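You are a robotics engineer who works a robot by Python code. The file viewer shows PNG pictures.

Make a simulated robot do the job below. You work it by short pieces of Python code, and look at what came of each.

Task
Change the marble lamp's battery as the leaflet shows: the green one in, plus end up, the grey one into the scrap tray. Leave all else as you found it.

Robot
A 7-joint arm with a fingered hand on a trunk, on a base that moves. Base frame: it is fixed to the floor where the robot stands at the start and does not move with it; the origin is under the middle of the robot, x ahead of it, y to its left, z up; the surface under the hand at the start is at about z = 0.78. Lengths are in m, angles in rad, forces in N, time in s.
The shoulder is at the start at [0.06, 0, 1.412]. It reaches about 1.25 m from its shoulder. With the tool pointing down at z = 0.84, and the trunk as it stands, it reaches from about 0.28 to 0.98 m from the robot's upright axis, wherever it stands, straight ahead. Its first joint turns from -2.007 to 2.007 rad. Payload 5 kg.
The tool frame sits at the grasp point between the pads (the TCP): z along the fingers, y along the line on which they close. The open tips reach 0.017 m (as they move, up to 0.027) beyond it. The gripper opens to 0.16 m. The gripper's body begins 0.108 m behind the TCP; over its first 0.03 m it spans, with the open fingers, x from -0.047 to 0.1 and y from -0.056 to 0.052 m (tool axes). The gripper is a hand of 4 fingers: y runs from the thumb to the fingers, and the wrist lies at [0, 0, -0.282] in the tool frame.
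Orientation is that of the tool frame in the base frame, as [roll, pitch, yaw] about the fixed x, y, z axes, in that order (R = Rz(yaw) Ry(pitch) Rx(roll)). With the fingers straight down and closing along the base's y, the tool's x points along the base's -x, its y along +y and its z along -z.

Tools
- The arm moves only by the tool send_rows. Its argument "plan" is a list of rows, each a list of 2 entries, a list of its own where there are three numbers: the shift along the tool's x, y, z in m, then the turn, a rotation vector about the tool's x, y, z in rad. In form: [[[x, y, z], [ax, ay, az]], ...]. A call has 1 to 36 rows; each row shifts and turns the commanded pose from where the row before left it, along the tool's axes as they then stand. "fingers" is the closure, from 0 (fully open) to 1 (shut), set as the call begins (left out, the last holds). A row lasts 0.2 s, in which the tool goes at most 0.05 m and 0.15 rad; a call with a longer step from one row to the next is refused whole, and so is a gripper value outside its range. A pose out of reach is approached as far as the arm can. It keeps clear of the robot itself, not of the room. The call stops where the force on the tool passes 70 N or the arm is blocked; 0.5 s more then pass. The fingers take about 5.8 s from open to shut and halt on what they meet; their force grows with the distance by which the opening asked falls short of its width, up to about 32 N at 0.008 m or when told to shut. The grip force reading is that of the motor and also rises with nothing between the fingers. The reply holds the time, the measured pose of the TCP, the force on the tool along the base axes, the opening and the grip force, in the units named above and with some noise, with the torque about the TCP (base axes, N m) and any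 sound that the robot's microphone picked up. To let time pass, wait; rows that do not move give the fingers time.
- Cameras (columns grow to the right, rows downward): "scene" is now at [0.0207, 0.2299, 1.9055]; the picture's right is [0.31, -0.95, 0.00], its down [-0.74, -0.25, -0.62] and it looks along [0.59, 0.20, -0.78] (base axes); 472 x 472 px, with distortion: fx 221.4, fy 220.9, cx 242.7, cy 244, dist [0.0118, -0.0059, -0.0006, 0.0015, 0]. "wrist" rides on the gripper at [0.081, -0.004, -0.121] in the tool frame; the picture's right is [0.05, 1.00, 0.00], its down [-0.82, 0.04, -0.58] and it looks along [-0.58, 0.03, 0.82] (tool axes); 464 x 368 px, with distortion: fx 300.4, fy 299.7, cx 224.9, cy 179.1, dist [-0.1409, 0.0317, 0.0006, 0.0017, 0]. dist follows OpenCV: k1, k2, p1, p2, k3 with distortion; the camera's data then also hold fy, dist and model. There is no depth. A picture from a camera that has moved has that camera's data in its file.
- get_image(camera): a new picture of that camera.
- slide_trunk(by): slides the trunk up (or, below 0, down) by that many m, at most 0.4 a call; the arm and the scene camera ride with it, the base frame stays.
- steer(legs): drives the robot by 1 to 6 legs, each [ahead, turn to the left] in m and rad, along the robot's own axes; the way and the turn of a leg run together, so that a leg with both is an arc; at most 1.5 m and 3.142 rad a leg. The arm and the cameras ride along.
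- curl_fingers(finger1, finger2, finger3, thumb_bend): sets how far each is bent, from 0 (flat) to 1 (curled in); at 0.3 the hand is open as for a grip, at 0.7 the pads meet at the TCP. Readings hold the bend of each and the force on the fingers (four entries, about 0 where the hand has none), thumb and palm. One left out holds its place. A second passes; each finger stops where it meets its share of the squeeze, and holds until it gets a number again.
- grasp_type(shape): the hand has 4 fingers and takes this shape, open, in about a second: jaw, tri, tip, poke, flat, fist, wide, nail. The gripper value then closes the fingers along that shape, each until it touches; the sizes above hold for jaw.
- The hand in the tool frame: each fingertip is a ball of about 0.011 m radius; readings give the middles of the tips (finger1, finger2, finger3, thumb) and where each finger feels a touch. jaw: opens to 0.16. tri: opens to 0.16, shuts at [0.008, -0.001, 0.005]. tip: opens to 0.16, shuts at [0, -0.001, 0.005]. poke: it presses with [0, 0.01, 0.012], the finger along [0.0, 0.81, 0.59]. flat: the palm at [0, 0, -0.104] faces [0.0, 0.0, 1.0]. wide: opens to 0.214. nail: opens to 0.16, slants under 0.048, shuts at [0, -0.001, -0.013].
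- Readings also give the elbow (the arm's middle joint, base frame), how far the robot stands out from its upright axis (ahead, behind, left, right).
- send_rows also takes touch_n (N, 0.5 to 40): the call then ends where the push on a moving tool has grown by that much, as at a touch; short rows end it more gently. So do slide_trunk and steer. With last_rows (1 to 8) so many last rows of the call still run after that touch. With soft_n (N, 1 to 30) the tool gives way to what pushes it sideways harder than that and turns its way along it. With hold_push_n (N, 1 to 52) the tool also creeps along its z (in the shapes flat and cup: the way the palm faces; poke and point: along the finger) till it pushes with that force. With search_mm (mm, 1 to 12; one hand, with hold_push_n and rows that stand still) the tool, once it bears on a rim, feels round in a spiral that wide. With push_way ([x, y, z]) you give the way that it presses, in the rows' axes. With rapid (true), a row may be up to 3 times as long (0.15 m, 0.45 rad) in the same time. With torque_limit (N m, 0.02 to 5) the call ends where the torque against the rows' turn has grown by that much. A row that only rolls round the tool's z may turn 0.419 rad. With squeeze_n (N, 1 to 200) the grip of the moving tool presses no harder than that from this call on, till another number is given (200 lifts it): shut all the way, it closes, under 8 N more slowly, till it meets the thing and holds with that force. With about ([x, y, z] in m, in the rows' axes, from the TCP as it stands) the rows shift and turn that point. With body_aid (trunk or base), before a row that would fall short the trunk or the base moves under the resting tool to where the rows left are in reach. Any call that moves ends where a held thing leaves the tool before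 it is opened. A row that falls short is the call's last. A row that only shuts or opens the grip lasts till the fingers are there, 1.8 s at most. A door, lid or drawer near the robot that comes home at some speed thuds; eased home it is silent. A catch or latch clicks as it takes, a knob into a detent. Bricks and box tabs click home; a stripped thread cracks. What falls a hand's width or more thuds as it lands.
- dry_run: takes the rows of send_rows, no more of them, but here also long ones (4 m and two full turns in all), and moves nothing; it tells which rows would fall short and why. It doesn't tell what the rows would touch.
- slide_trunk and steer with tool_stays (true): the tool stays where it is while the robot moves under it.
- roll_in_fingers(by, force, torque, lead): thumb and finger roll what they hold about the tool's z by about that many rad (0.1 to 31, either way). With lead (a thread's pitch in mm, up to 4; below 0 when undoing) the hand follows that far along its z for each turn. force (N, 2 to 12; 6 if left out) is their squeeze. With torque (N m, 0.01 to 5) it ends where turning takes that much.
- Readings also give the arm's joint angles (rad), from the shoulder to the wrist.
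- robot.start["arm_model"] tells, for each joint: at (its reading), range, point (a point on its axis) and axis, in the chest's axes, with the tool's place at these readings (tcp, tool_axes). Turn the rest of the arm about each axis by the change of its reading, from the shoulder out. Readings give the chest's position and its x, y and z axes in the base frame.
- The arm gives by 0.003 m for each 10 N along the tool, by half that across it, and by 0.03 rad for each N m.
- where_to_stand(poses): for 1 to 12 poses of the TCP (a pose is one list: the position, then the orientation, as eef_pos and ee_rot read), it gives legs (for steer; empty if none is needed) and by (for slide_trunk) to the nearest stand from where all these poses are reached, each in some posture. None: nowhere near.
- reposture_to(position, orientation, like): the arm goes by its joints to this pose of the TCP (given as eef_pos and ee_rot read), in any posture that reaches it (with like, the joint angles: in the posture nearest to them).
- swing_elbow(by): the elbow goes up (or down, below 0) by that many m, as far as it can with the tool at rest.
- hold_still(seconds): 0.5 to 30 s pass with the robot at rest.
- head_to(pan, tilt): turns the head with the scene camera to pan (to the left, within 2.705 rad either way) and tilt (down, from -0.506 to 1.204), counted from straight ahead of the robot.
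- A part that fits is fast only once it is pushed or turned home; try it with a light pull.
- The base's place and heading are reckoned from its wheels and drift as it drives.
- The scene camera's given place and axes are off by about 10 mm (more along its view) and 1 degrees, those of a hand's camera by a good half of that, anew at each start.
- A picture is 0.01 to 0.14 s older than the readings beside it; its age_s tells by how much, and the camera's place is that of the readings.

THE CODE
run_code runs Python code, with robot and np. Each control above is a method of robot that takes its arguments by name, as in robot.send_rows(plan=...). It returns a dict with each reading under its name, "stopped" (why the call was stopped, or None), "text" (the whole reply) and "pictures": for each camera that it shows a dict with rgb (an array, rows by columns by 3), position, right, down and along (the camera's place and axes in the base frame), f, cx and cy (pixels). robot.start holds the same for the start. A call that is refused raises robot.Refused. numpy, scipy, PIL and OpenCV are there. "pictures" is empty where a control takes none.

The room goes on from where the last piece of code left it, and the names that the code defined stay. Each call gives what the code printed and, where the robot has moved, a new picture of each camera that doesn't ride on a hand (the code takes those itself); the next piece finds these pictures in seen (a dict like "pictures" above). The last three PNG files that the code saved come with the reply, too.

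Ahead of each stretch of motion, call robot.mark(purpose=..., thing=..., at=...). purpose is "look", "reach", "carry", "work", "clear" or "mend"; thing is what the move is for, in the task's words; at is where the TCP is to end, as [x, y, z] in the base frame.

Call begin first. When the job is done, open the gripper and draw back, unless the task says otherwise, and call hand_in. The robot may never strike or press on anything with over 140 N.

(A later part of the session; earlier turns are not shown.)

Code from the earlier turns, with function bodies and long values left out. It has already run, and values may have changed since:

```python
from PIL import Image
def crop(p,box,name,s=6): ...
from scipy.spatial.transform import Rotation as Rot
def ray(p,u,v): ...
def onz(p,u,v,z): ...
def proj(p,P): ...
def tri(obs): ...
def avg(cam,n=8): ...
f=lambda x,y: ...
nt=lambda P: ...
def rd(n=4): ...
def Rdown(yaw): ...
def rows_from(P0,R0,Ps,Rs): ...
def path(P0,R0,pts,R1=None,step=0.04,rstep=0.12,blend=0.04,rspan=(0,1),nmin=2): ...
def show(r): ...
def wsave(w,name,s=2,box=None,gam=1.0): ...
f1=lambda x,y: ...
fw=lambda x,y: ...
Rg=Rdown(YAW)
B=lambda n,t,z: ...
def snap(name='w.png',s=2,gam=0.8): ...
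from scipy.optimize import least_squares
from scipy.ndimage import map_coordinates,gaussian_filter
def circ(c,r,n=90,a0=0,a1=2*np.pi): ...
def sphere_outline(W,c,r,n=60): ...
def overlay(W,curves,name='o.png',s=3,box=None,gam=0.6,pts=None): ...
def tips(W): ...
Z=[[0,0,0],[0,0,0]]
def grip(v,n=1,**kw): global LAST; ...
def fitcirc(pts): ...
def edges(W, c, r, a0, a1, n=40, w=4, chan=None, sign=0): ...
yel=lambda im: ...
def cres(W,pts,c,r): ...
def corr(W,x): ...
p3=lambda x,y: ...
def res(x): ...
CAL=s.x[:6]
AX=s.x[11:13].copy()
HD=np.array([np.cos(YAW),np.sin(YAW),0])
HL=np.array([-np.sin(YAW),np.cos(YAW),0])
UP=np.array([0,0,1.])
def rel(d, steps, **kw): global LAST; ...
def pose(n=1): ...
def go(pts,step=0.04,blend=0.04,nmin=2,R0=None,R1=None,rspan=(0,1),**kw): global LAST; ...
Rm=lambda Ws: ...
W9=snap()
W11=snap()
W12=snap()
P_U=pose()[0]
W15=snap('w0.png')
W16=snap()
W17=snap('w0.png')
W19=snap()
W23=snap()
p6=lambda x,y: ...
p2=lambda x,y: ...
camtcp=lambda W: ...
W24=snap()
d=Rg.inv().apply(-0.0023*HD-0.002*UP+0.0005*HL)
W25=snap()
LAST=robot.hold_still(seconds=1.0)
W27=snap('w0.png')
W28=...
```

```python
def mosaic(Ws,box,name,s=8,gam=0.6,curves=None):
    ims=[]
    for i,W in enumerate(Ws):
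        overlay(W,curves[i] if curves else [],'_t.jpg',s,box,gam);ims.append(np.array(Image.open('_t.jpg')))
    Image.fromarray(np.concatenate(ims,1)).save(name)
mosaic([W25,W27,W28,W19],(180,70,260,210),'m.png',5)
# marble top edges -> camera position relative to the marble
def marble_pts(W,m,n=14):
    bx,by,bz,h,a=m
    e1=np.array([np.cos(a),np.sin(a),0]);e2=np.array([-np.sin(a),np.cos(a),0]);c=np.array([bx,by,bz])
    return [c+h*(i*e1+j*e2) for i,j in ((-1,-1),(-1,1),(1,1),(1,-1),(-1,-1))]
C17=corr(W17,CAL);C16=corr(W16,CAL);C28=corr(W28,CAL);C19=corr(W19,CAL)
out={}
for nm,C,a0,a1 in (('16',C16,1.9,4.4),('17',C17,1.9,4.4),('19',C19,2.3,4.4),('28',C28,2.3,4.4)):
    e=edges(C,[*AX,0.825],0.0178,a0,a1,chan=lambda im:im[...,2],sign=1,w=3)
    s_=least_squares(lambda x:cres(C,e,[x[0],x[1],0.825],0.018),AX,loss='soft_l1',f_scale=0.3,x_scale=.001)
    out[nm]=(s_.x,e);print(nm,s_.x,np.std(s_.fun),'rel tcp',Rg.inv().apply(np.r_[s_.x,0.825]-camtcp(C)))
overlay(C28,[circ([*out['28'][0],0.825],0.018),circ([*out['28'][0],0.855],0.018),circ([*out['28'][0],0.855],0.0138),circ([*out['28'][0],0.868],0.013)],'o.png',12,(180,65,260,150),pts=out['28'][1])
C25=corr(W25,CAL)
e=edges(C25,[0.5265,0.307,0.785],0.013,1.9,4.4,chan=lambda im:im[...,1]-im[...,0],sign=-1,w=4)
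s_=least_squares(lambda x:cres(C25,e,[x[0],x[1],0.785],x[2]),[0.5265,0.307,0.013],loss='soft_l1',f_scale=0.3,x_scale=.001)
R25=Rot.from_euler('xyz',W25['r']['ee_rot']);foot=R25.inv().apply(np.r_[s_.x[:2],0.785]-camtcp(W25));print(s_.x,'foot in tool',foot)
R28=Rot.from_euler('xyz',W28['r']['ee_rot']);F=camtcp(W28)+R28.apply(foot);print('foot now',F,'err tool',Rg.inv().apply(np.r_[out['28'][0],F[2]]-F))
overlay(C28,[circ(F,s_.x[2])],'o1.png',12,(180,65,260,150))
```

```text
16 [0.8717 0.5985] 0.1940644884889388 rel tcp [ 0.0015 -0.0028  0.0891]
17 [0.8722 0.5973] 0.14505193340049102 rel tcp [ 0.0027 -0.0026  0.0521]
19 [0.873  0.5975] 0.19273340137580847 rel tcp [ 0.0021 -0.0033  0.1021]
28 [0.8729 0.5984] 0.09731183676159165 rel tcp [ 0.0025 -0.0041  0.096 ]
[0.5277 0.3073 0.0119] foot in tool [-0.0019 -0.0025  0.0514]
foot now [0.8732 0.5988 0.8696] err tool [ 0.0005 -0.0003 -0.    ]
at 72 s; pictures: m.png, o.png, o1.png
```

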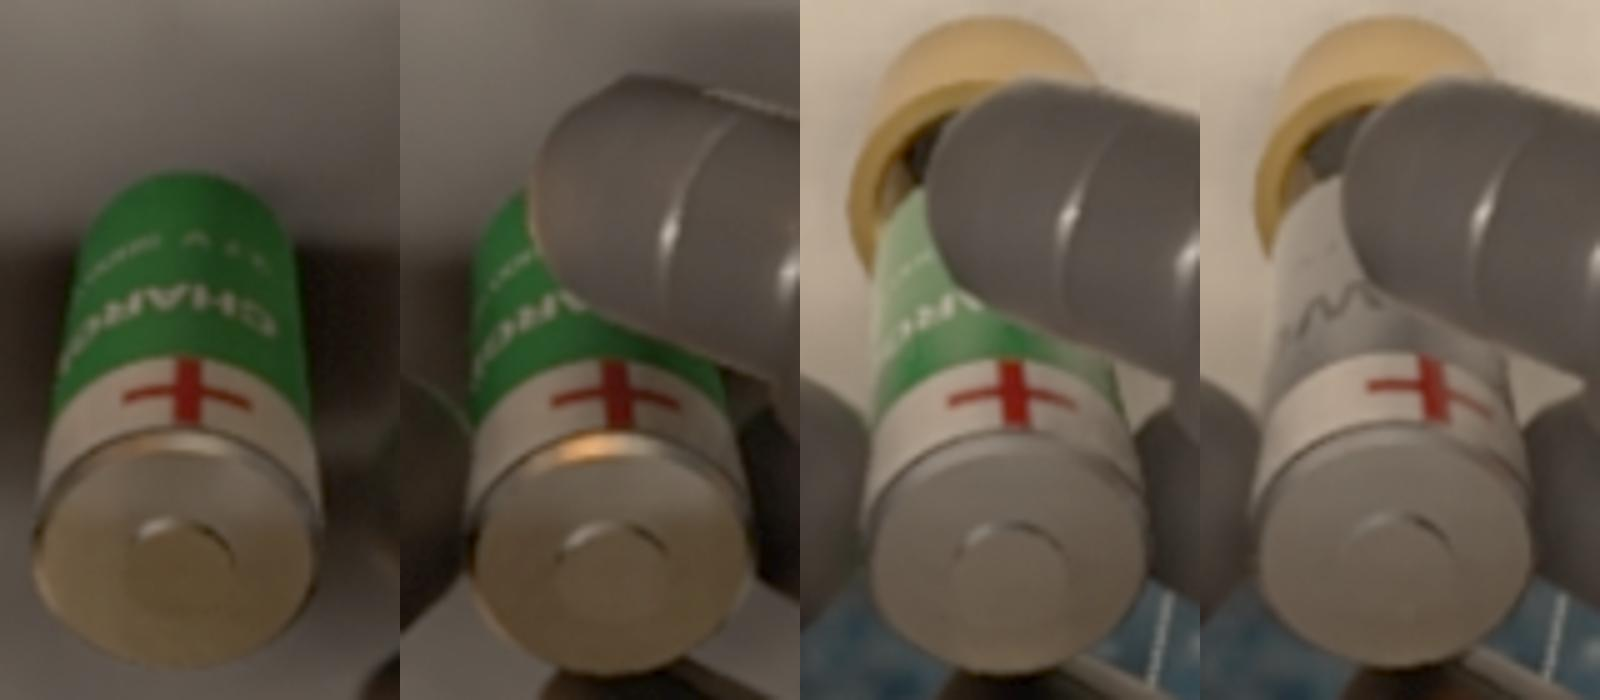

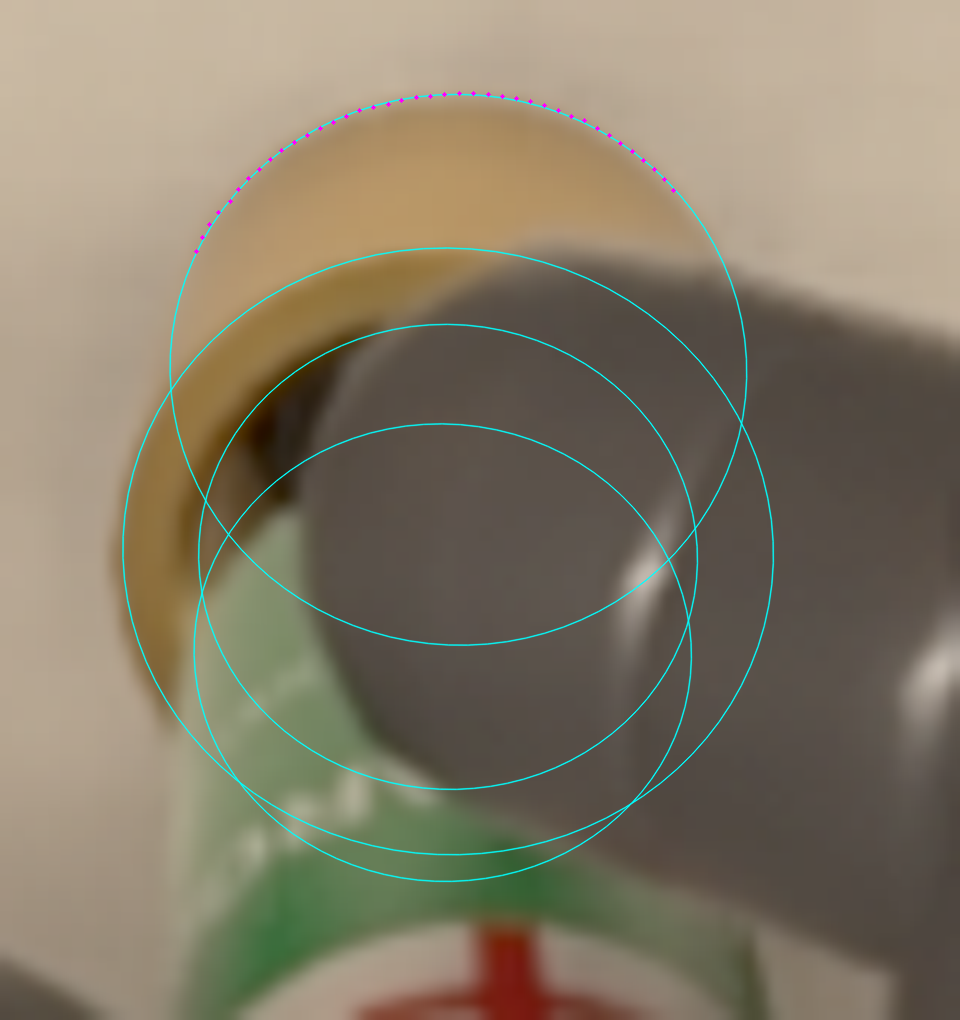

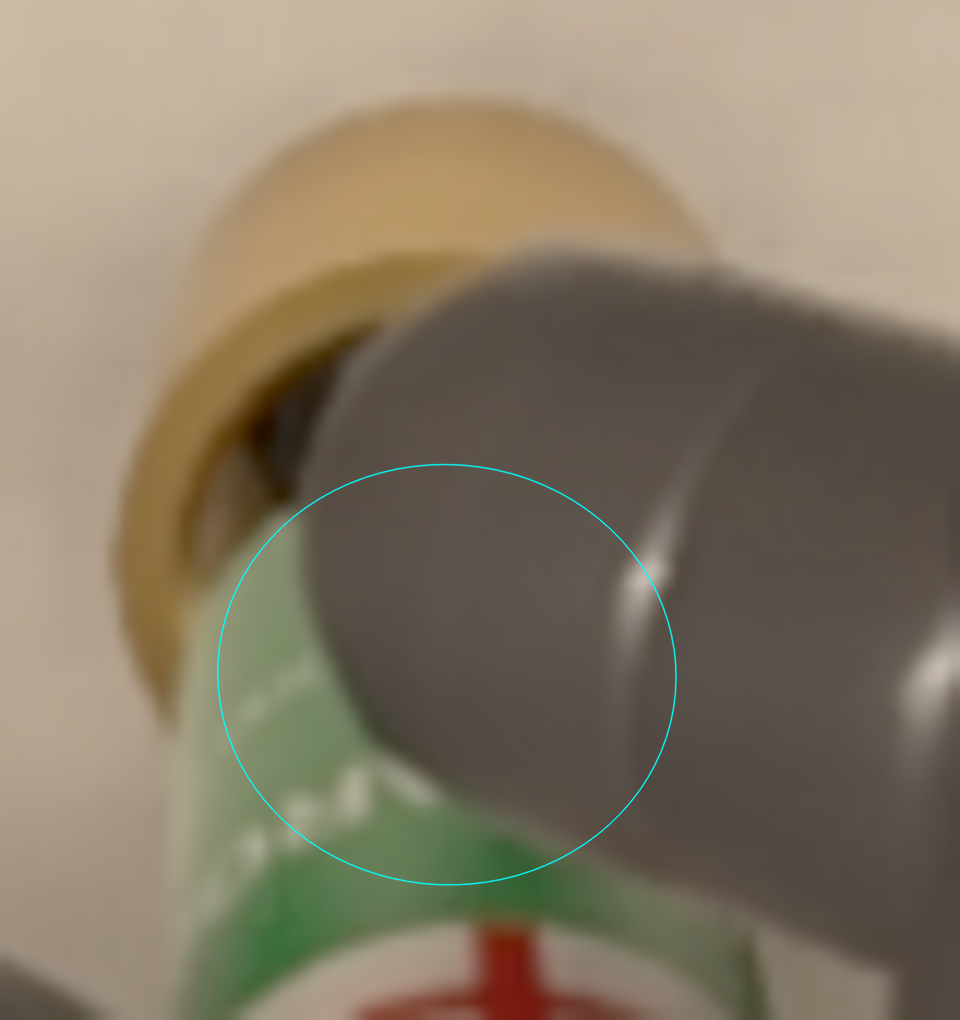

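```python
def relv(vs,**kw):
    global LAST
    LAST=robot.send_rows(plan=[[Rg.inv().apply(v).tolist(),[0,0,0]] for v in vs],**kw);show(LAST);return LAST
r=relv([-0.004*UP-0.0007*HD-0.0002*HL]+[-0.004*UP]*9+[-0.003*UP]*4,touch_n=2.5)
W29=snap()
```

```text
stopped stopped in row 14: the force on the tool changed by as much as was asked; the commanded pose now lies on the row's line, as far along as the tool got | time_s 75.6 | eef_pos [0.8695, 0.6005, 0.8764] | ee_rot [-3.138, 0.007, -2.797] | wrist_force [0.4, 0.0, 0.0] | torque [-0.01, -0.02, 0.01] | gripper_width 0.0135 | grip_force 10.0 | finger forces [0.0, 6.2, 0.0, 0.0, 6.8, 0.1] | fingertips [[0.0302, 0.0036, 0.0046], [-0.0003, 0.0216, 0.0061], [-0.0299, 0.0046, 0.0033], [0.0002, -0.023, 0.0044]] | 
  > touch: [-, [0.0009, 0.0136, 0.0056], -, [-0.0009, -0.0123, 0.0034]]
  > joints allow a turn about the tool's z of: [5.236, -2.094]
  > stopped in row 14: the force on the tool changed by as much as was asked; the commanded pose now lies on the row's line, as far along as the tool got
cam [0.7939 0.5703 0.9983] in tool [ 0.0805 -0.0033 -0.1225] [-0.5746  0.0307  0.8178]
at 76 s; pictures: scene, w.png
```

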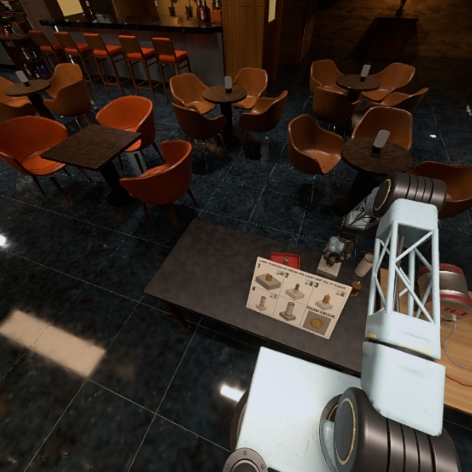

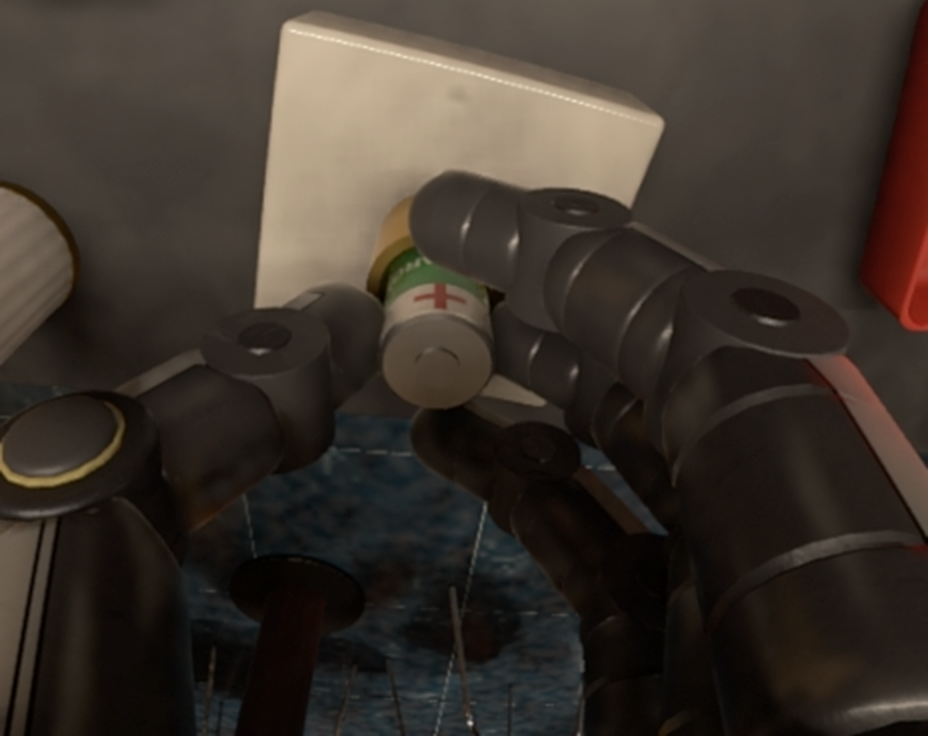

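```python
robot.mark(purpose='clear',thing="the green battery",at=[0.8695,0.6005,0.93])
grip(0.62)
W30=snap('w0.png')
def flange(W,c,z,r=0.0305,a0=1.8,a1=4.5,w=5,fit_r=False):
    C=corr(W,CAL);c=np.array(c[:2],float)
    for it in range(2):
        e=edges(C,[*c,z],r,a0,a1,chan=yel,sign=-1,w=w if it==0 else 2.5)
        s_=least_squares(lambda x:cres(C,e,[x[0],x[1],z],x[2] if fit_r else r),np.r_[c,r],loss='soft_l1',f_scale=0.3,x_scale=.001);c=s_.x[:2]
    R=Rot.from_euler('xyz',W['r']['ee_rot'])
    print(s_.x,round(np.std(s_.fun),2),'in tool',R.inv().apply(np.r_[c,z]-camtcp(W)))
    return np.r_[c,z]
a=flange(W9,AX,0.83);b=flange(W15,P_U+0.012*HL,0.79)
G_U2=b-a+camtcp(W9);print(G_U2,P_U,camtcp(W9),W9['r']['eef_pos'])
G_U2[2]=0.838
robot.mark(purpose='reach',thing="the lamp's light unit",at=G_U2.tolist())
P=pose()[0]
go([[P[0],P[1],0.955],[G_U2[0],G_U2[1],0.955],G_U2],blend=0.04,step=0.035,R0=Rm([W28,W29]),fingers=0.56)
W31=snap()
flange(W31,b,0.79)
```

```text
stopped None | time_s 77.6 | eef_pos [0.8694, 0.6006, 0.8768] | ee_rot [-3.138, 0.007, -2.797] | wrist_force [-0.8, -0.3, -0.2] | torque [-0.02, 0.02, -0.01] | gripper_width 0.0613 | grip_force 0.1 | finger forces [0.1, 0.1, 0.0, 0.1, 0.0, 0.0] | fingertips [[0.0296, 0.0417, 0.0061], [-0.0003, 0.0424, 0.0058], [-0.0299, 0.041, 0.0065], [0.0004, -0.043, 0.0034]] | 
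  > mean force: [0.07, -0.23, -0.33]
  > joints allow a turn about the tool's z of: [5.236, -2.094]
cam [0.7938 0.5703 0.9987] in tool [ 0.0805 -0.0034 -0.1225] [-0.5745  0.0311  0.8179]
[0.8721 0.5996 0.0305] 0.25 in tool [-0.0026 -0.0021  0.0476]
[0.8136 0.4359 0.0305] 0.44 in tool [-0.0021  0.0104  0.0486]
[0.8105 0.4368 0.8376] [0.815  0.4259 0.8385] [0.869  0.6005 0.8776] [0.8691, 0.6, 0.878]
stopped None | time_s 80.5 | eef_pos [0.8085, 0.4356, 0.836] | ee_rot [3.14, -0.005, -2.795] | wrist_force [0.0, 0.1, -0.1] | torque [0.03, 0.0, 0.0] | gripper_width 0.0696 | grip_force 0.0 | finger forces [0.0, 0.1, 0.1, 0.0, 0.0, 0.0] | fingertips [[0.0296, 0.0447, 0.0057], [0.0, 0.0449, 0.0059], [-0.0307, 0.0447, 0.0061], [-0.0003, -0.0473, 0.0034]] | 
  > joints allow a turn about the tool's z of: [5.76, -2.094]
cam [0.7359 0.4053 0.9598] in tool [ 0.0792 -0.0036 -0.1234] [-0.5782  0.0273  0.8155]
[0.8128 0.4361 0.0305] 0.47 in tool [-0.0043 -0.0012  0.0473]
at 80 s; pictures: scene, w0.png, w.png
```

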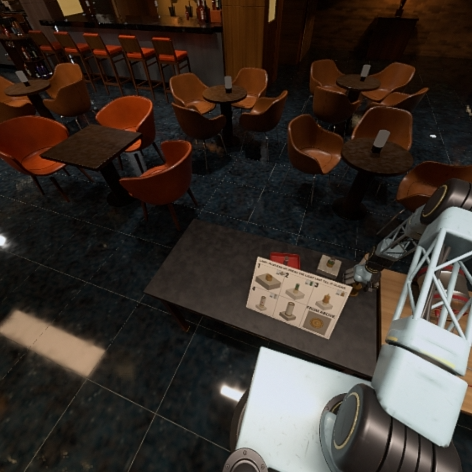

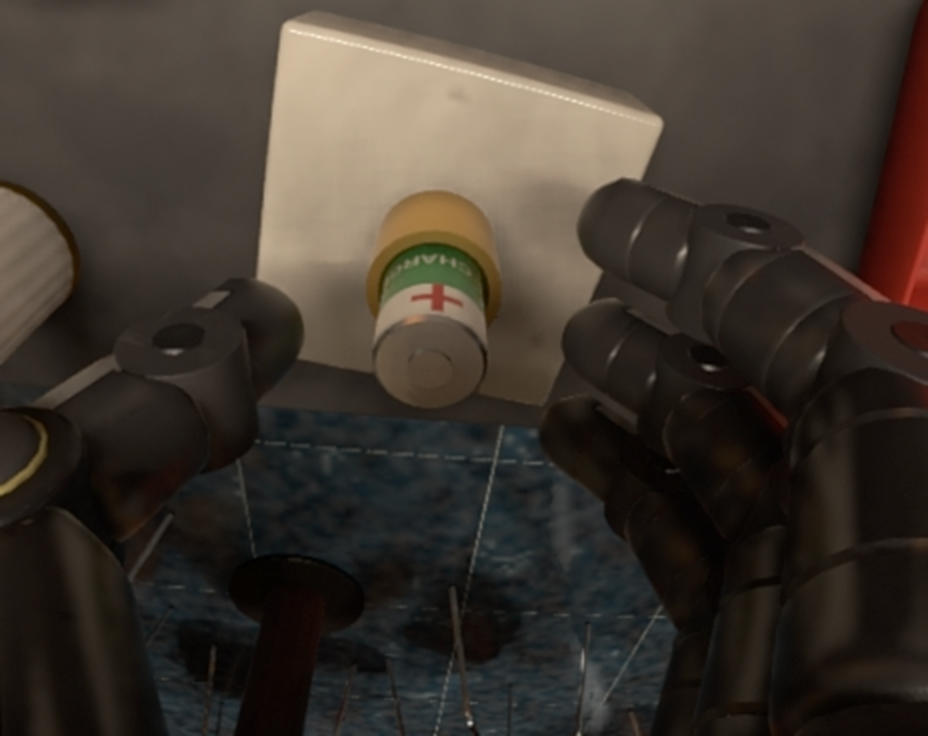

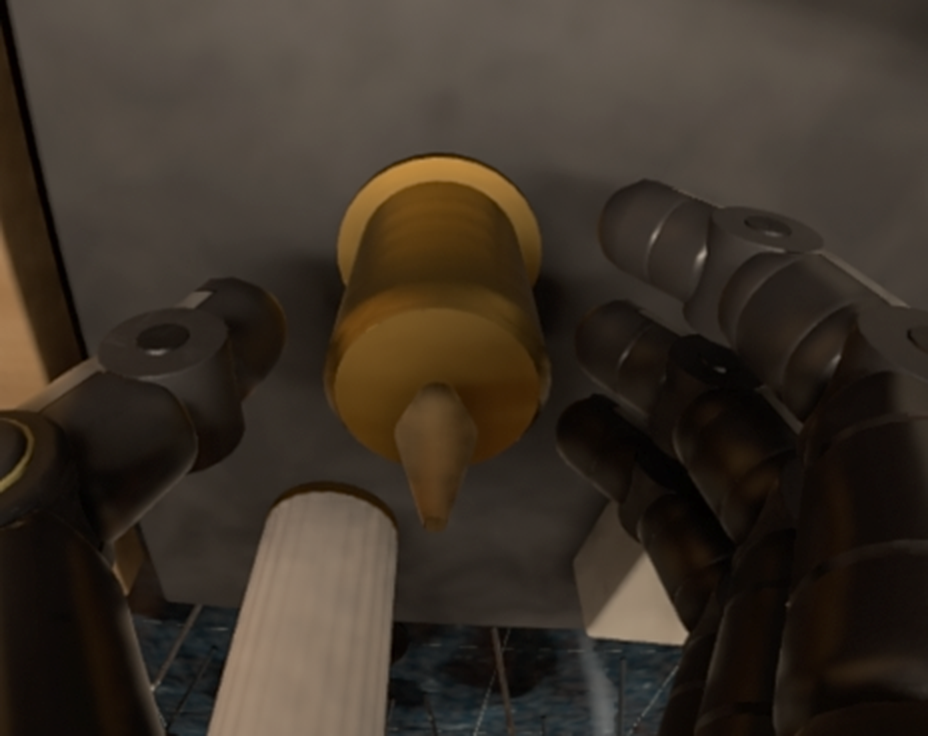

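```python
grip(0.79,3,squeeze_n=30)
W32=snap()
flange(W32,b,0.79,a0=2.4)
```

```text
stopped None | time_s 82.4 | eef_pos [0.8089, 0.4361, 0.8392] | ee_rot [3.139, -0.003, -2.795] | wrist_force [0.8, -1.2, 2.6] | torque [0.07, 0.03, 0.02] | gripper_width 0.0361 | grip_force 15.8 | finger forces [0.3, 10.3, 1.6, 0.0, 13.0, 0.0] | fingertips [[0.0297, 0.0205, 0.0031], [-0.0007, 0.0382, 0.0068], [-0.0297, 0.0217, 0.0038], [-0.0002, -0.0283, 0.0027]] | 
  > mean force: [0.26, -0.77, 0.6]
  > touch: [[0.0211, 0.0162, 0.0025], [-0.0008, 0.0306, 0.0072], [-0.0229, 0.0154, 0.0031], [0.0007, -0.019, 0.0024]]
  > joints allow a turn about the tool's z of: [5.76, -2.094]
cam [0.7361 0.4047 0.9593] in tool [ 0.0795 -0.0045 -0.1199] [-0.5764  0.0301  0.8166]
[0.8121 0.4378 0.0305] 0.47 in tool [-0.0039  0.0011  0.047 ]
at 82 s; pictures: scene, w.png
```

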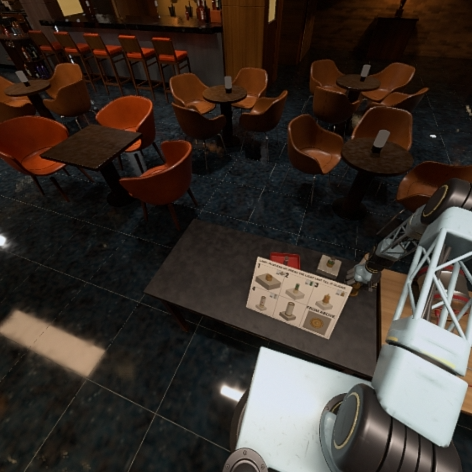

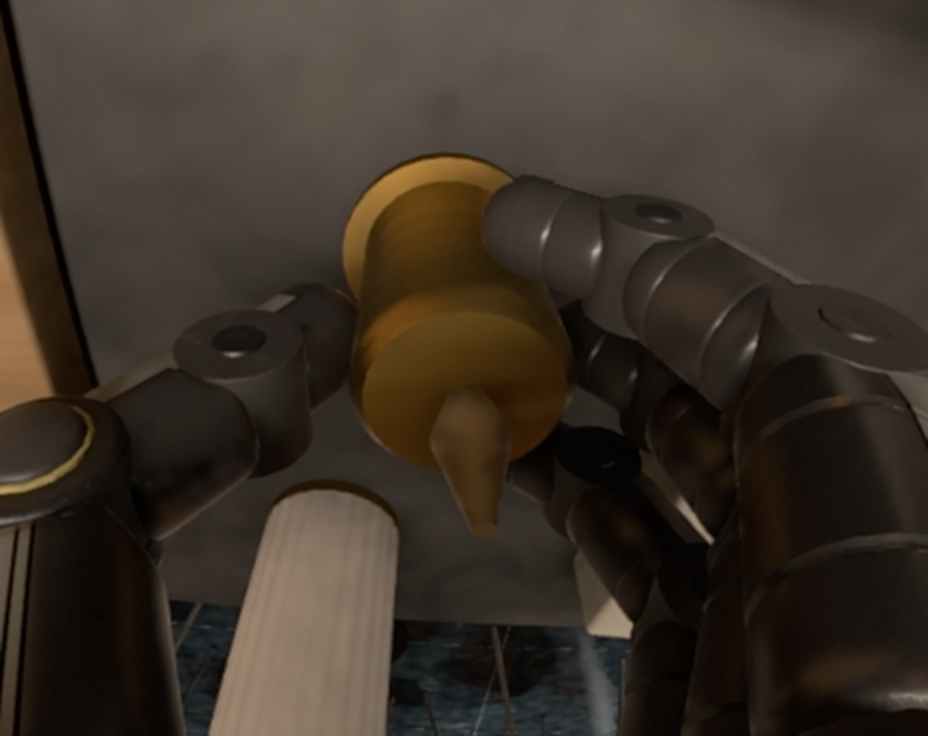

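```python
Rc=Rm([W31,W32])
ax_t=Rc.inv().apply(UP)+np.array([0.006,0.058,0]);ax_t/=np.linalg.norm(ax_t)
def upright(R,ax_t):
    a=R.apply(ax_t);return Rot.from_rotvec(np.cross(a,UP))*R
Ru=upright(Rg,ax_t)
HOLD=np.array([0.8722,0.5987])   # holder axis as the wrist camera sees it
fl_t=np.array([-0.0034,0.0011,0.0452])
tgt=np.r_[HOLD,0.83+0.082]-Ru.apply(fl_t);print(tgt)
robot.mark(purpose='carry',thing="the lamp's light unit, onto the battery",at=(tgt-[0,0,0.082]).tolist())
P=pose()[0]
go([[P[0],P[1],0.98],[tgt[0],tgt[1],0.98],tgt],blend=[0.05,0.02],step=0.035,R0=Rc,R1=Ru,rspan=(0.1,0.8))
W33=snap()
mosaic([W9,W31,W32,W33],(160,60,290,280),'m.png',3)
```

```text
[0.8707 0.5941 0.9571]
stopped None | time_s 85.2 | eef_pos [0.8722, 0.5945, 0.9564] | ee_rot [3.081, -0.008, -2.796] | wrist_force [0.4, 0.0, -1.5] | torque [-0.03, -0.02, 0.0] | gripper_width 0.0352 | grip_force 8.5 | finger forces [0.1, 7.1, 0.0, 0.0, 7.2, 0.0] | fingertips [[0.0304, 0.0229, 0.0054], [0.0005, 0.0339, 0.0067], [-0.0301, 0.0232, 0.004], [-0.0002, -0.0325, 0.0051]] | 
  > touch: [-, [-0.0006, 0.0272, 0.0063], -, [0.0012, -0.021, 0.0054]]
  > joints allow a turn about the tool's z of: [5.411, -1.92]
cam [0.8012 0.5559 1.0791] in tool [ 0.0809 -0.0049 -0.1226] [-0.5762  0.0305  0.8168]
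at 85 s; pictures: scene, w.png, m.png
```

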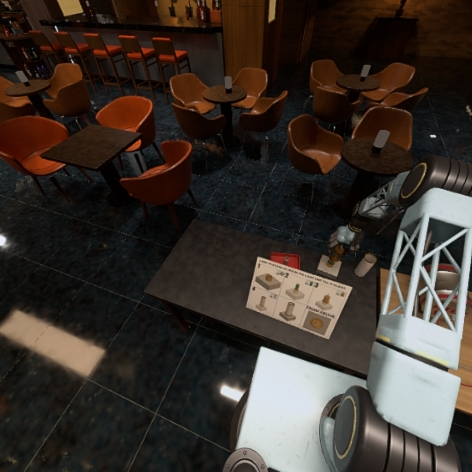

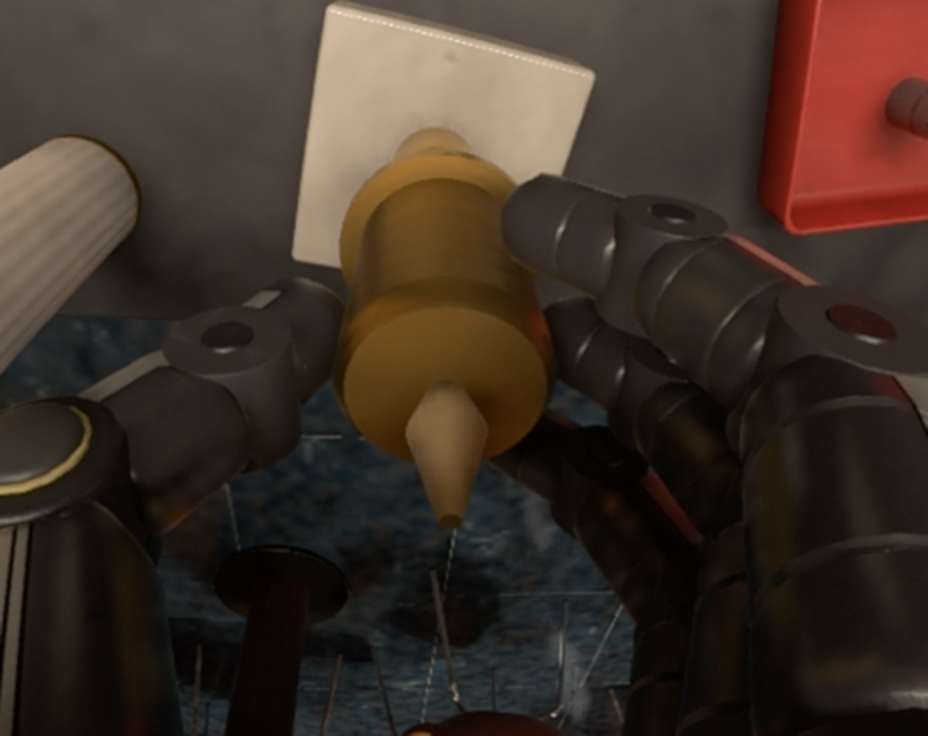

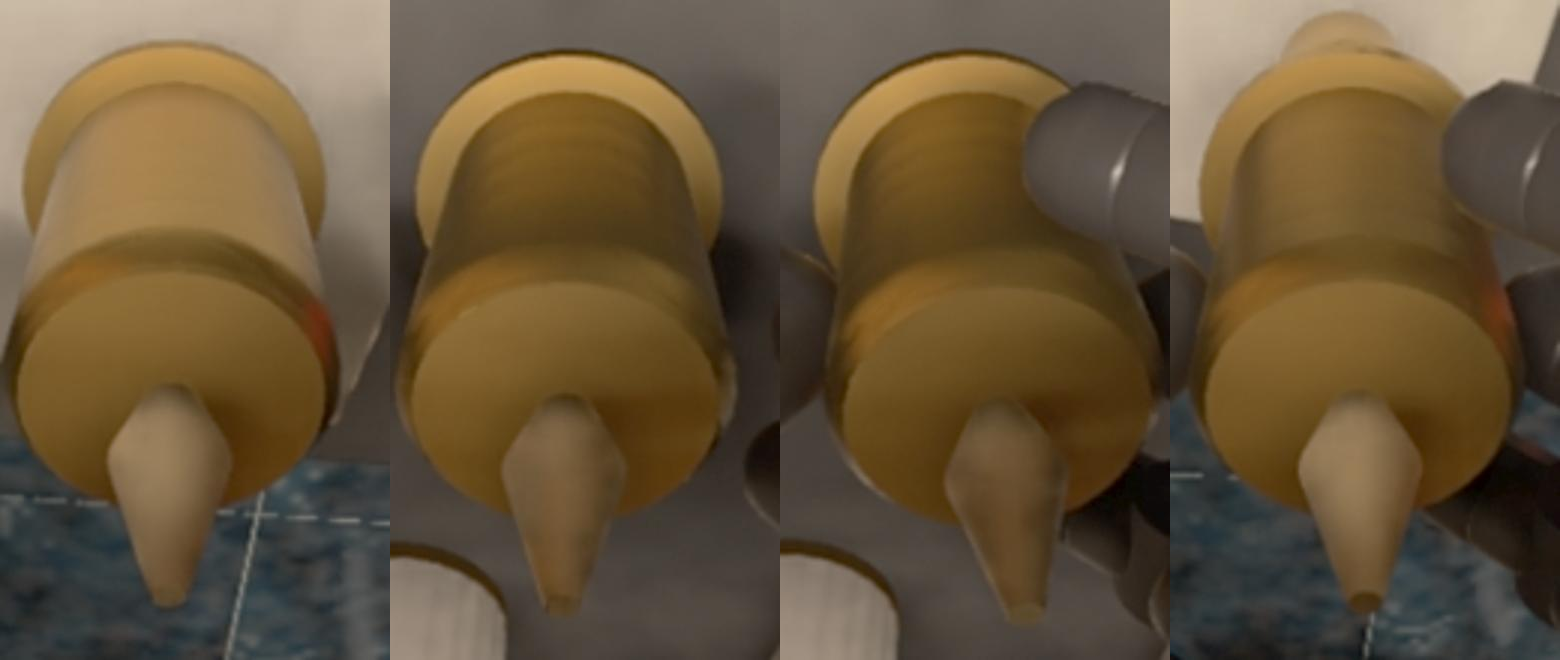

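```python
def toolcam(W):
    # the corrected wrist camera of picture W, set in a frame where the hand stands upright at the origin
    C=corr(W9,CAL);R=Rot.from_euler('xyz',W9['r']['ee_rot']);D=Rg*R.inv()
    q=dict(W);q['position']=D.apply(C['position']-camtcp(W9))
    for k in('right','down','along'):q[k]=D.apply(C[k])
    return q
def unit_in_hand(W,tipuv,dz=0,a0=2.5,a1=4.5):
    C=toolcam(W);c=0.003*HD[:2];z=-0.0476+dz
    for it in range(2):
        e=edges(C,[*c,z],0.0232,a0,a1-0.3,chan=lambda im:im[...,0],sign=1,w=3.5 if it==0 else 2)
        s_=least_squares(lambda x:cres(C,e,[x[0],x[1],z],0.0232),c,loss='soft_l1',f_scale=0.3,x_scale=.001);c=s_.x
    f=np.r_[c,z];t=onz(C,*tipuv,0.0555+dz)
    f,t=Rg.inv().apply(f),Rg.inv().apply(t);a=(t-f)/np.linalg.norm(t-f)
    print('foot',f,'axis',a,'world',Rg.inv().apply(Rot.from_euler('xyz',W['r']['ee_rot']).apply(a)),round(np.std(s_.fun),2));return f,a
pm=lambda x,y,i:(160+(x-390*i)/3-.5,60+y/3-.5)
f9,a9=unit_in_hand(W9,pm(169,596,0));f31,a31=unit_in_hand(W31,pm(561,605,1),0.0003);f33,a33=unit_in_hand(W33,pm(1366,602,3),0.0008)
C33=corr(W33,CAL)
e=edges(C33,[*HOLD,0.825],0.018,2.2,4.1,chan=lambda im:im[...,2],sign=1,w=3)
s_=least_squares(lambda x:cres(C33,e,[x[0],x[1],0.825],0.018),HOLD,loss='soft_l1',f_scale=0.3,x_scale=.001);print(s_.x,np.std(s_.fun));H33=s_.x
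# marble corners as a second check
def marble(W,m=None):
    C=corr(W,CAL);m=np.array([0.872,0.5985,0.828,0.055,0.155]) if m is None else m
    g=W['rgb'].astype(float).mean(2);pts=[]
    for it in range(2):
        cs=marble_pts(C,m);pts=[]
        for k,(u0,u1) in ((0,(0.1,0.9)),(1,(0.05,0.3)),(3,(0.35,0.9))):
            for u_ in np.linspace(u0,u1,15):
                q=proj(C,[cs[k]+(cs[k+1]-cs[k])*u_,cs[k]+(cs[k+1]-cs[k])*(u_+.01)]);t=q[1]-q[0];nn=np.array([t[1],-t[0]]);nn/=np.linalg.norm(nn)
                if nn@(q[0]-proj(C,m[:3])[0])<0:nn=-nn
                s=np.arange(-5,5.01,.1);L=q[0]+np.outer(s,nn);pr=map_coordinates(g,[L[:,1],L[:,0]],order=3,mode='nearest')
                j=np.argmax(gaussian_filter(pr,4)) if k==0 else np.argmin(gaussian_filter(pr,4,order=1,mode='nearest'))
                pts.append((k,onz(C,*L[j],m[2])))
        def rs(x):
            e1=np.array([np.cos(x[3]),np.sin(x[3])]);e2=np.array([-e1[1],e1[0]])
            return [{0:-e1,1:e2,3:-e2}[k]@(P[:2]-x[:2])-x[2]+(0.0015 if k==0 else 0) for k,P in pts]
        x=least_squares(rs,[m[0],m[1],m[3],m[4]],loss='soft_l1',f_scale=0.0003).x;m=np.array([x[0],x[1],m[2],x[2],x[3]])
    return m
for nm,W in (('9',W9),('11',W11),('12',W12),('17',W17),('28',W28),('30',W30),('33',W33)): print(nm,marble(W))
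print('unit foot seated',camtcp(W9)+Rot.from_euler('xyz',W9['r']['ee_rot']).apply(f9))
```

```text
foot [-0.0021 -0.0024  0.0476] axis [-0.0199  0.0122 -0.9997] world [-0.0199  0.0067 -0.9998] 0.36
foot [-0.0038 -0.0013  0.0473] axis [-0.0148  0.0045 -0.9999] world [-0.0198  0.003  -0.9998] 0.33
foot [-0.0028 -0.0009  0.0468] axis [-0.0126  0.0273 -0.9995] world [-0.0206 -0.0333 -0.9992] 0.35
[0.8717 0.5978] 0.1352552589512913
9 [0.8714 0.5991 0.828  0.0535 0.1567]
11 [0.8715 0.5978 0.828  0.0536 0.1558]
12 [0.8721 0.5976 0.828  0.054  0.1545]
17 [0.8716 0.5969 0.828  0.0535 0.1559]
28 [0.8728 0.5981 0.828  0.0537 0.1568]
30 [0.871  0.5993 0.828  0.0537 0.1595]
33 [0.8718 0.5974 0.828  0.0541 0.1562]
unit foot seated [0.8717 0.5992 0.83  ]
at 85 s; pictures: none, as the robot has not moved
```

```python
R33=Rot.from_euler('xyz',W33['r']['ee_rot'])
a_true=a33-np.array([-0.0198,0.005,0]);a_true/=np.linalg.norm(a_true)
Ru=upright(R33,a_true);print(Ru.as_euler('xyz'))
tgt=np.array([0.8720,0.5976,0.83+0.038])-Ru.apply(f33);d=tgt-camtcp(W33);print(tgt,d)
P=pose()[0]
go([P+[d[0],d[1],-0.012],P+d],blend=0.008,step=0.01,R0=R33,R1=Ru,rspan=(0,0.35),touch_n=3)
W34=snap()
m=marble(W34);f34,a34=unit_in_hand(W34,pm(1366,602,3),0.0008)
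R34=Rot.from_euler('xyz',W34['r']['ee_rot']);print(m,camtcp(W34)+R34.apply(f34))
mosaic([W33,W34],(160,60,290,280),'m.png',3)
```

```text
[ 3.1193 -0.0072 -2.7963]
[0.8697 0.5966 0.9148] [-0.0014  0.0037 -0.042 ]
stopped None | time_s 87.5 | eef_pos [0.8705, 0.5974, 0.9137] | ee_rot [3.115, -0.005, -2.798] | wrist_force [0.0, -0.1, -2.4] | torque [0.0, 0.04, 0.02] | gripper_width 0.0362 | grip_force 10.6 | finger forces [0.0, 8.7, 0.0, 0.1, 8.6, 0.0] | fingertips [[0.0299, 0.0213, 0.0048], [0.0005, 0.0339, 0.0067], [-0.0301, 0.0223, 0.0047], [-0.0006, -0.0311, 0.0046]] | 
  > touch: [-, [-0.001, 0.0273, 0.0065], -, [0.001, -0.0209, 0.004]]
  > joints allow a turn about the tool's z of: [5.236, -1.92]
cam [0.7979 0.5655 1.0367] in tool [ 0.0797 -0.0023 -0.1227] [-0.5744  0.0285  0.818 ]
foot [-0.0028 -0.0006  0.0468] axis [-0.0121  0.0241 -0.9996] world [-0.0171 -0.0025 -0.9999] 0.53
[0.8714 0.5989 0.828  0.0539 0.1547] [0.8718 0.6001 0.8675]
at 87 s; pictures: scene, w.png, m.png
```

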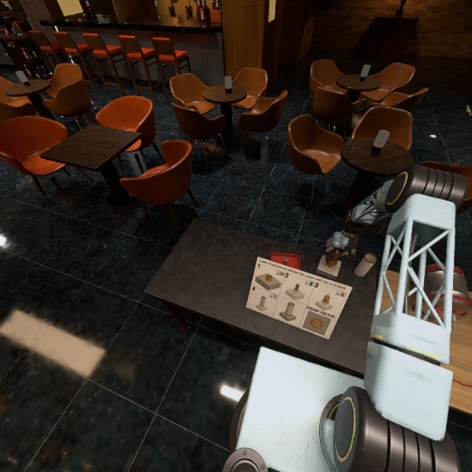

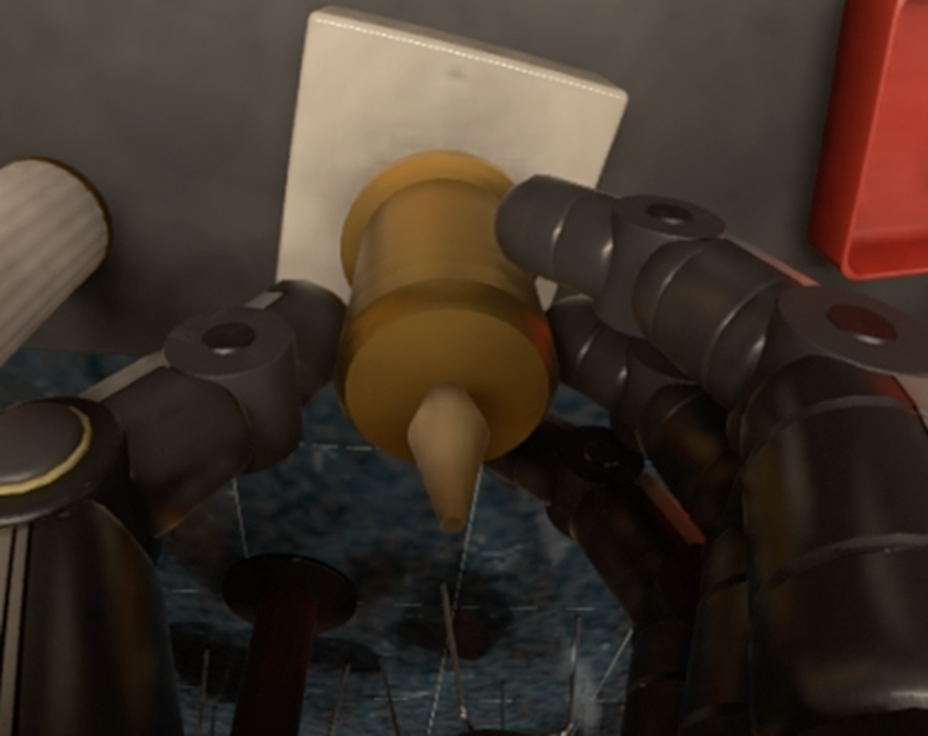

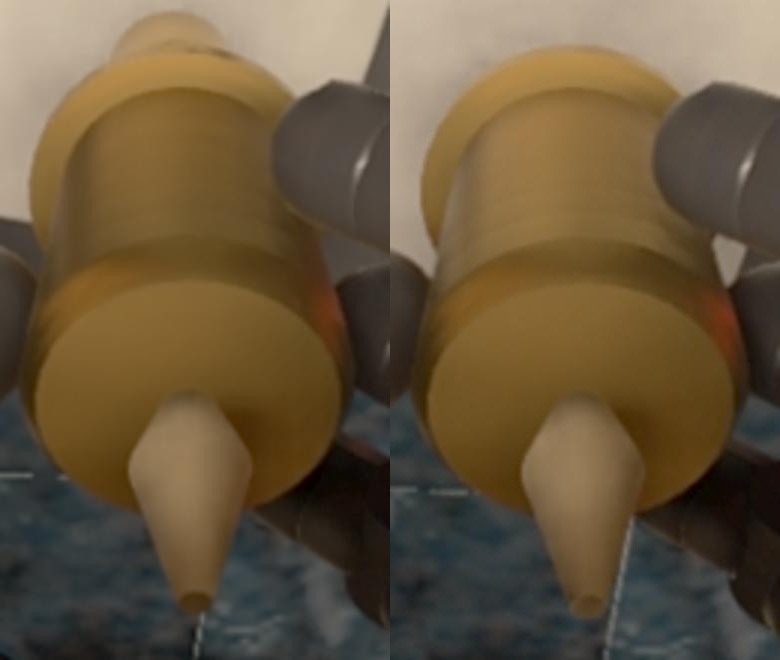

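```python
def relv(vs,**kw):
    global LAST
    R=Rot.from_euler('xyz',LAST['ee_rot'])
    LAST=robot.send_rows(plan=[[R.inv().apply(v).tolist(),[0,0,0]] for v in vs],**kw);show(LAST);return LAST
r=relv([-0.002*UP-0.001*HL]+[-0.004*UP]*7+[-0.003*UP]*4,touch_n=4)
W35=snap()
```

```text
stopped stopped in row 12: the force on the tool changed by as much as was asked; the commanded pose now lies on the row's line, as far along as the tool got | time_s 90.4 | eef_pos [0.8694, 0.5968, 0.8781] | ee_rot [3.117, -0.006, -2.795] | wrist_force [-3.2, 0.3, -1.0] | torque [-0.05, -0.03, -0.01] | gripper_width 0.0365 | grip_force 10.6 | finger forces [0.1, 9.7, 0.0, 0.0, 7.9, 0.1] | fingertips [[0.0299, 0.0213, 0.0048], [0.0005, 0.0339, 0.0067], [-0.0301, 0.0223, 0.0047], [-0.0006, -0.0311, 0.0046]] | 
  > touch: [-, [-0.0011, 0.0274, 0.0067], -, [0.0009, -0.0213, 0.0041]]
  > joints allow a turn about the tool's z of: [5.236, -1.92]
  > heard: snap
  > stopped in row 12: the force on the tool changed by as much as was asked; the commanded pose now lies on the row's line, as far along as the tool got
cam [0.7973 0.5624 0.9988] in tool [ 0.0802 -0.0049 -0.1204] [-0.5755  0.0284  0.8174]
at 90 s; pictures: scene, w.png
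```

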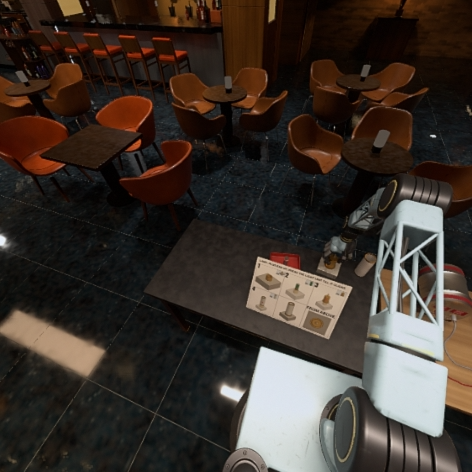

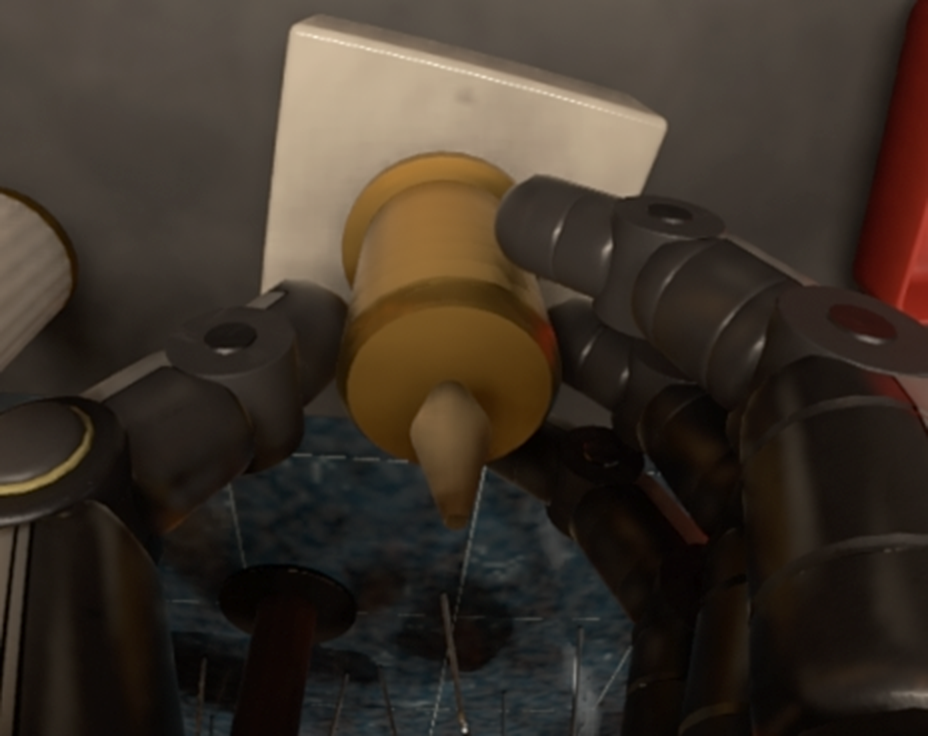

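```python
robot.mark(purpose='work',thing="the lamp's light unit (press home, light pull)",at=[0.8694,0.5968,0.876])
r=relv([-0.001*UP-0.0005*HD]+[-0.001*UP]*2+[0*UP]*2)
W36=snap('w0.png')
r=relv([0.0015*UP]*2+[0.001*UP]+[0*UP]*3)
W37=snap()
for W in (W9,W35,W36,W37):
    C=corr(W,CAL);m=marble(W)
    e=edges(C,[*m[:2],0.83],0.0232,2.5,4.2,chan=lambda im:im[...,0],sign=1,w=3)
    s_=least_squares(lambda x:cres(C,e,[x[0],x[1],0.83],0.0232),m[:2],loss='soft_l1',f_scale=0.3,x_scale=.001);print(m,s_.x-m[:2])
```

```text
stopped None | time_s 91.9 | eef_pos [0.8695, 0.5968, 0.8776] | ee_rot [3.117, -0.003, -2.796] | wrist_force [-2.8, -1.2, 4.8] | torque [-0.04, 0.02, 0.04] | gripper_width 0.0348 | grip_force 8.4 | finger forces [0.0, 8.1, 0.0, 0.0, 7.4, 0.0] | fingertips [[0.0299, 0.0232, 0.0053], [0.0005, 0.0339, 0.0067], [-0.0299, 0.0225, 0.0051], [-0.0006, -0.0311, 0.0046]] | 
  > mean force: [-3.39, -0.27, 4.96]
  > touch: [-, [-0.0007, 0.0273, 0.0068], -, [0.0006, -0.0214, 0.005]]
  > joints allow a turn about the tool's z of: [5.236, -1.92]
cam [0.7981 0.5632 0.9986] in tool [ 0.0789 -0.0045 -0.1209] [-0.5738  0.0317  0.8184]
stopped None | time_s 93.6 | eef_pos [0.871, 0.5982, 0.8783] | ee_rot [3.116, -0.008, -2.795] | wrist_force [-1.0, 0.8, -0.6] | torque [-0.02, -0.04, 0.04] | gripper_width 0.035 | grip_force 6.3 | finger forces [0.0, 6.6, 0.0, 0.0, 5.7, 0.0] | fingertips [[0.0299, 0.0245, 0.0056], [0.0005, 0.0339, 0.0067], [-0.0302, 0.0245, 0.0066], [-0.0001, -0.032, 0.0056]] | 
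  > mean force: [-1.11, -0.09, -1.16]
  > touch: [-, [-0.0001, 0.027, 0.007], -, [0.0009, -0.021, 0.0049]]
  > joints allow a turn about the tool's z of: [5.236, -1.92]
cam [0.7979 0.563  0.9993] in tool [ 0.0817 -0.0052 -0.1205] [-0.5772  0.029   0.816 ]
[0.8714 0.5991 0.828  0.0535 0.1567] [ 0.0003 -0.    ]
[0.8705 0.5969 0.828  0.0533 0.1559] [0.0003 0.0003]
[0.8714 0.5982 0.828  0.0534 0.1584] [0.0002 0.0002]
[0.8712 0.5971 0.828  0.0533 0.1554] [0.0003 0.0002]
at 94 s; pictures: scene, w0.png, w.png
```

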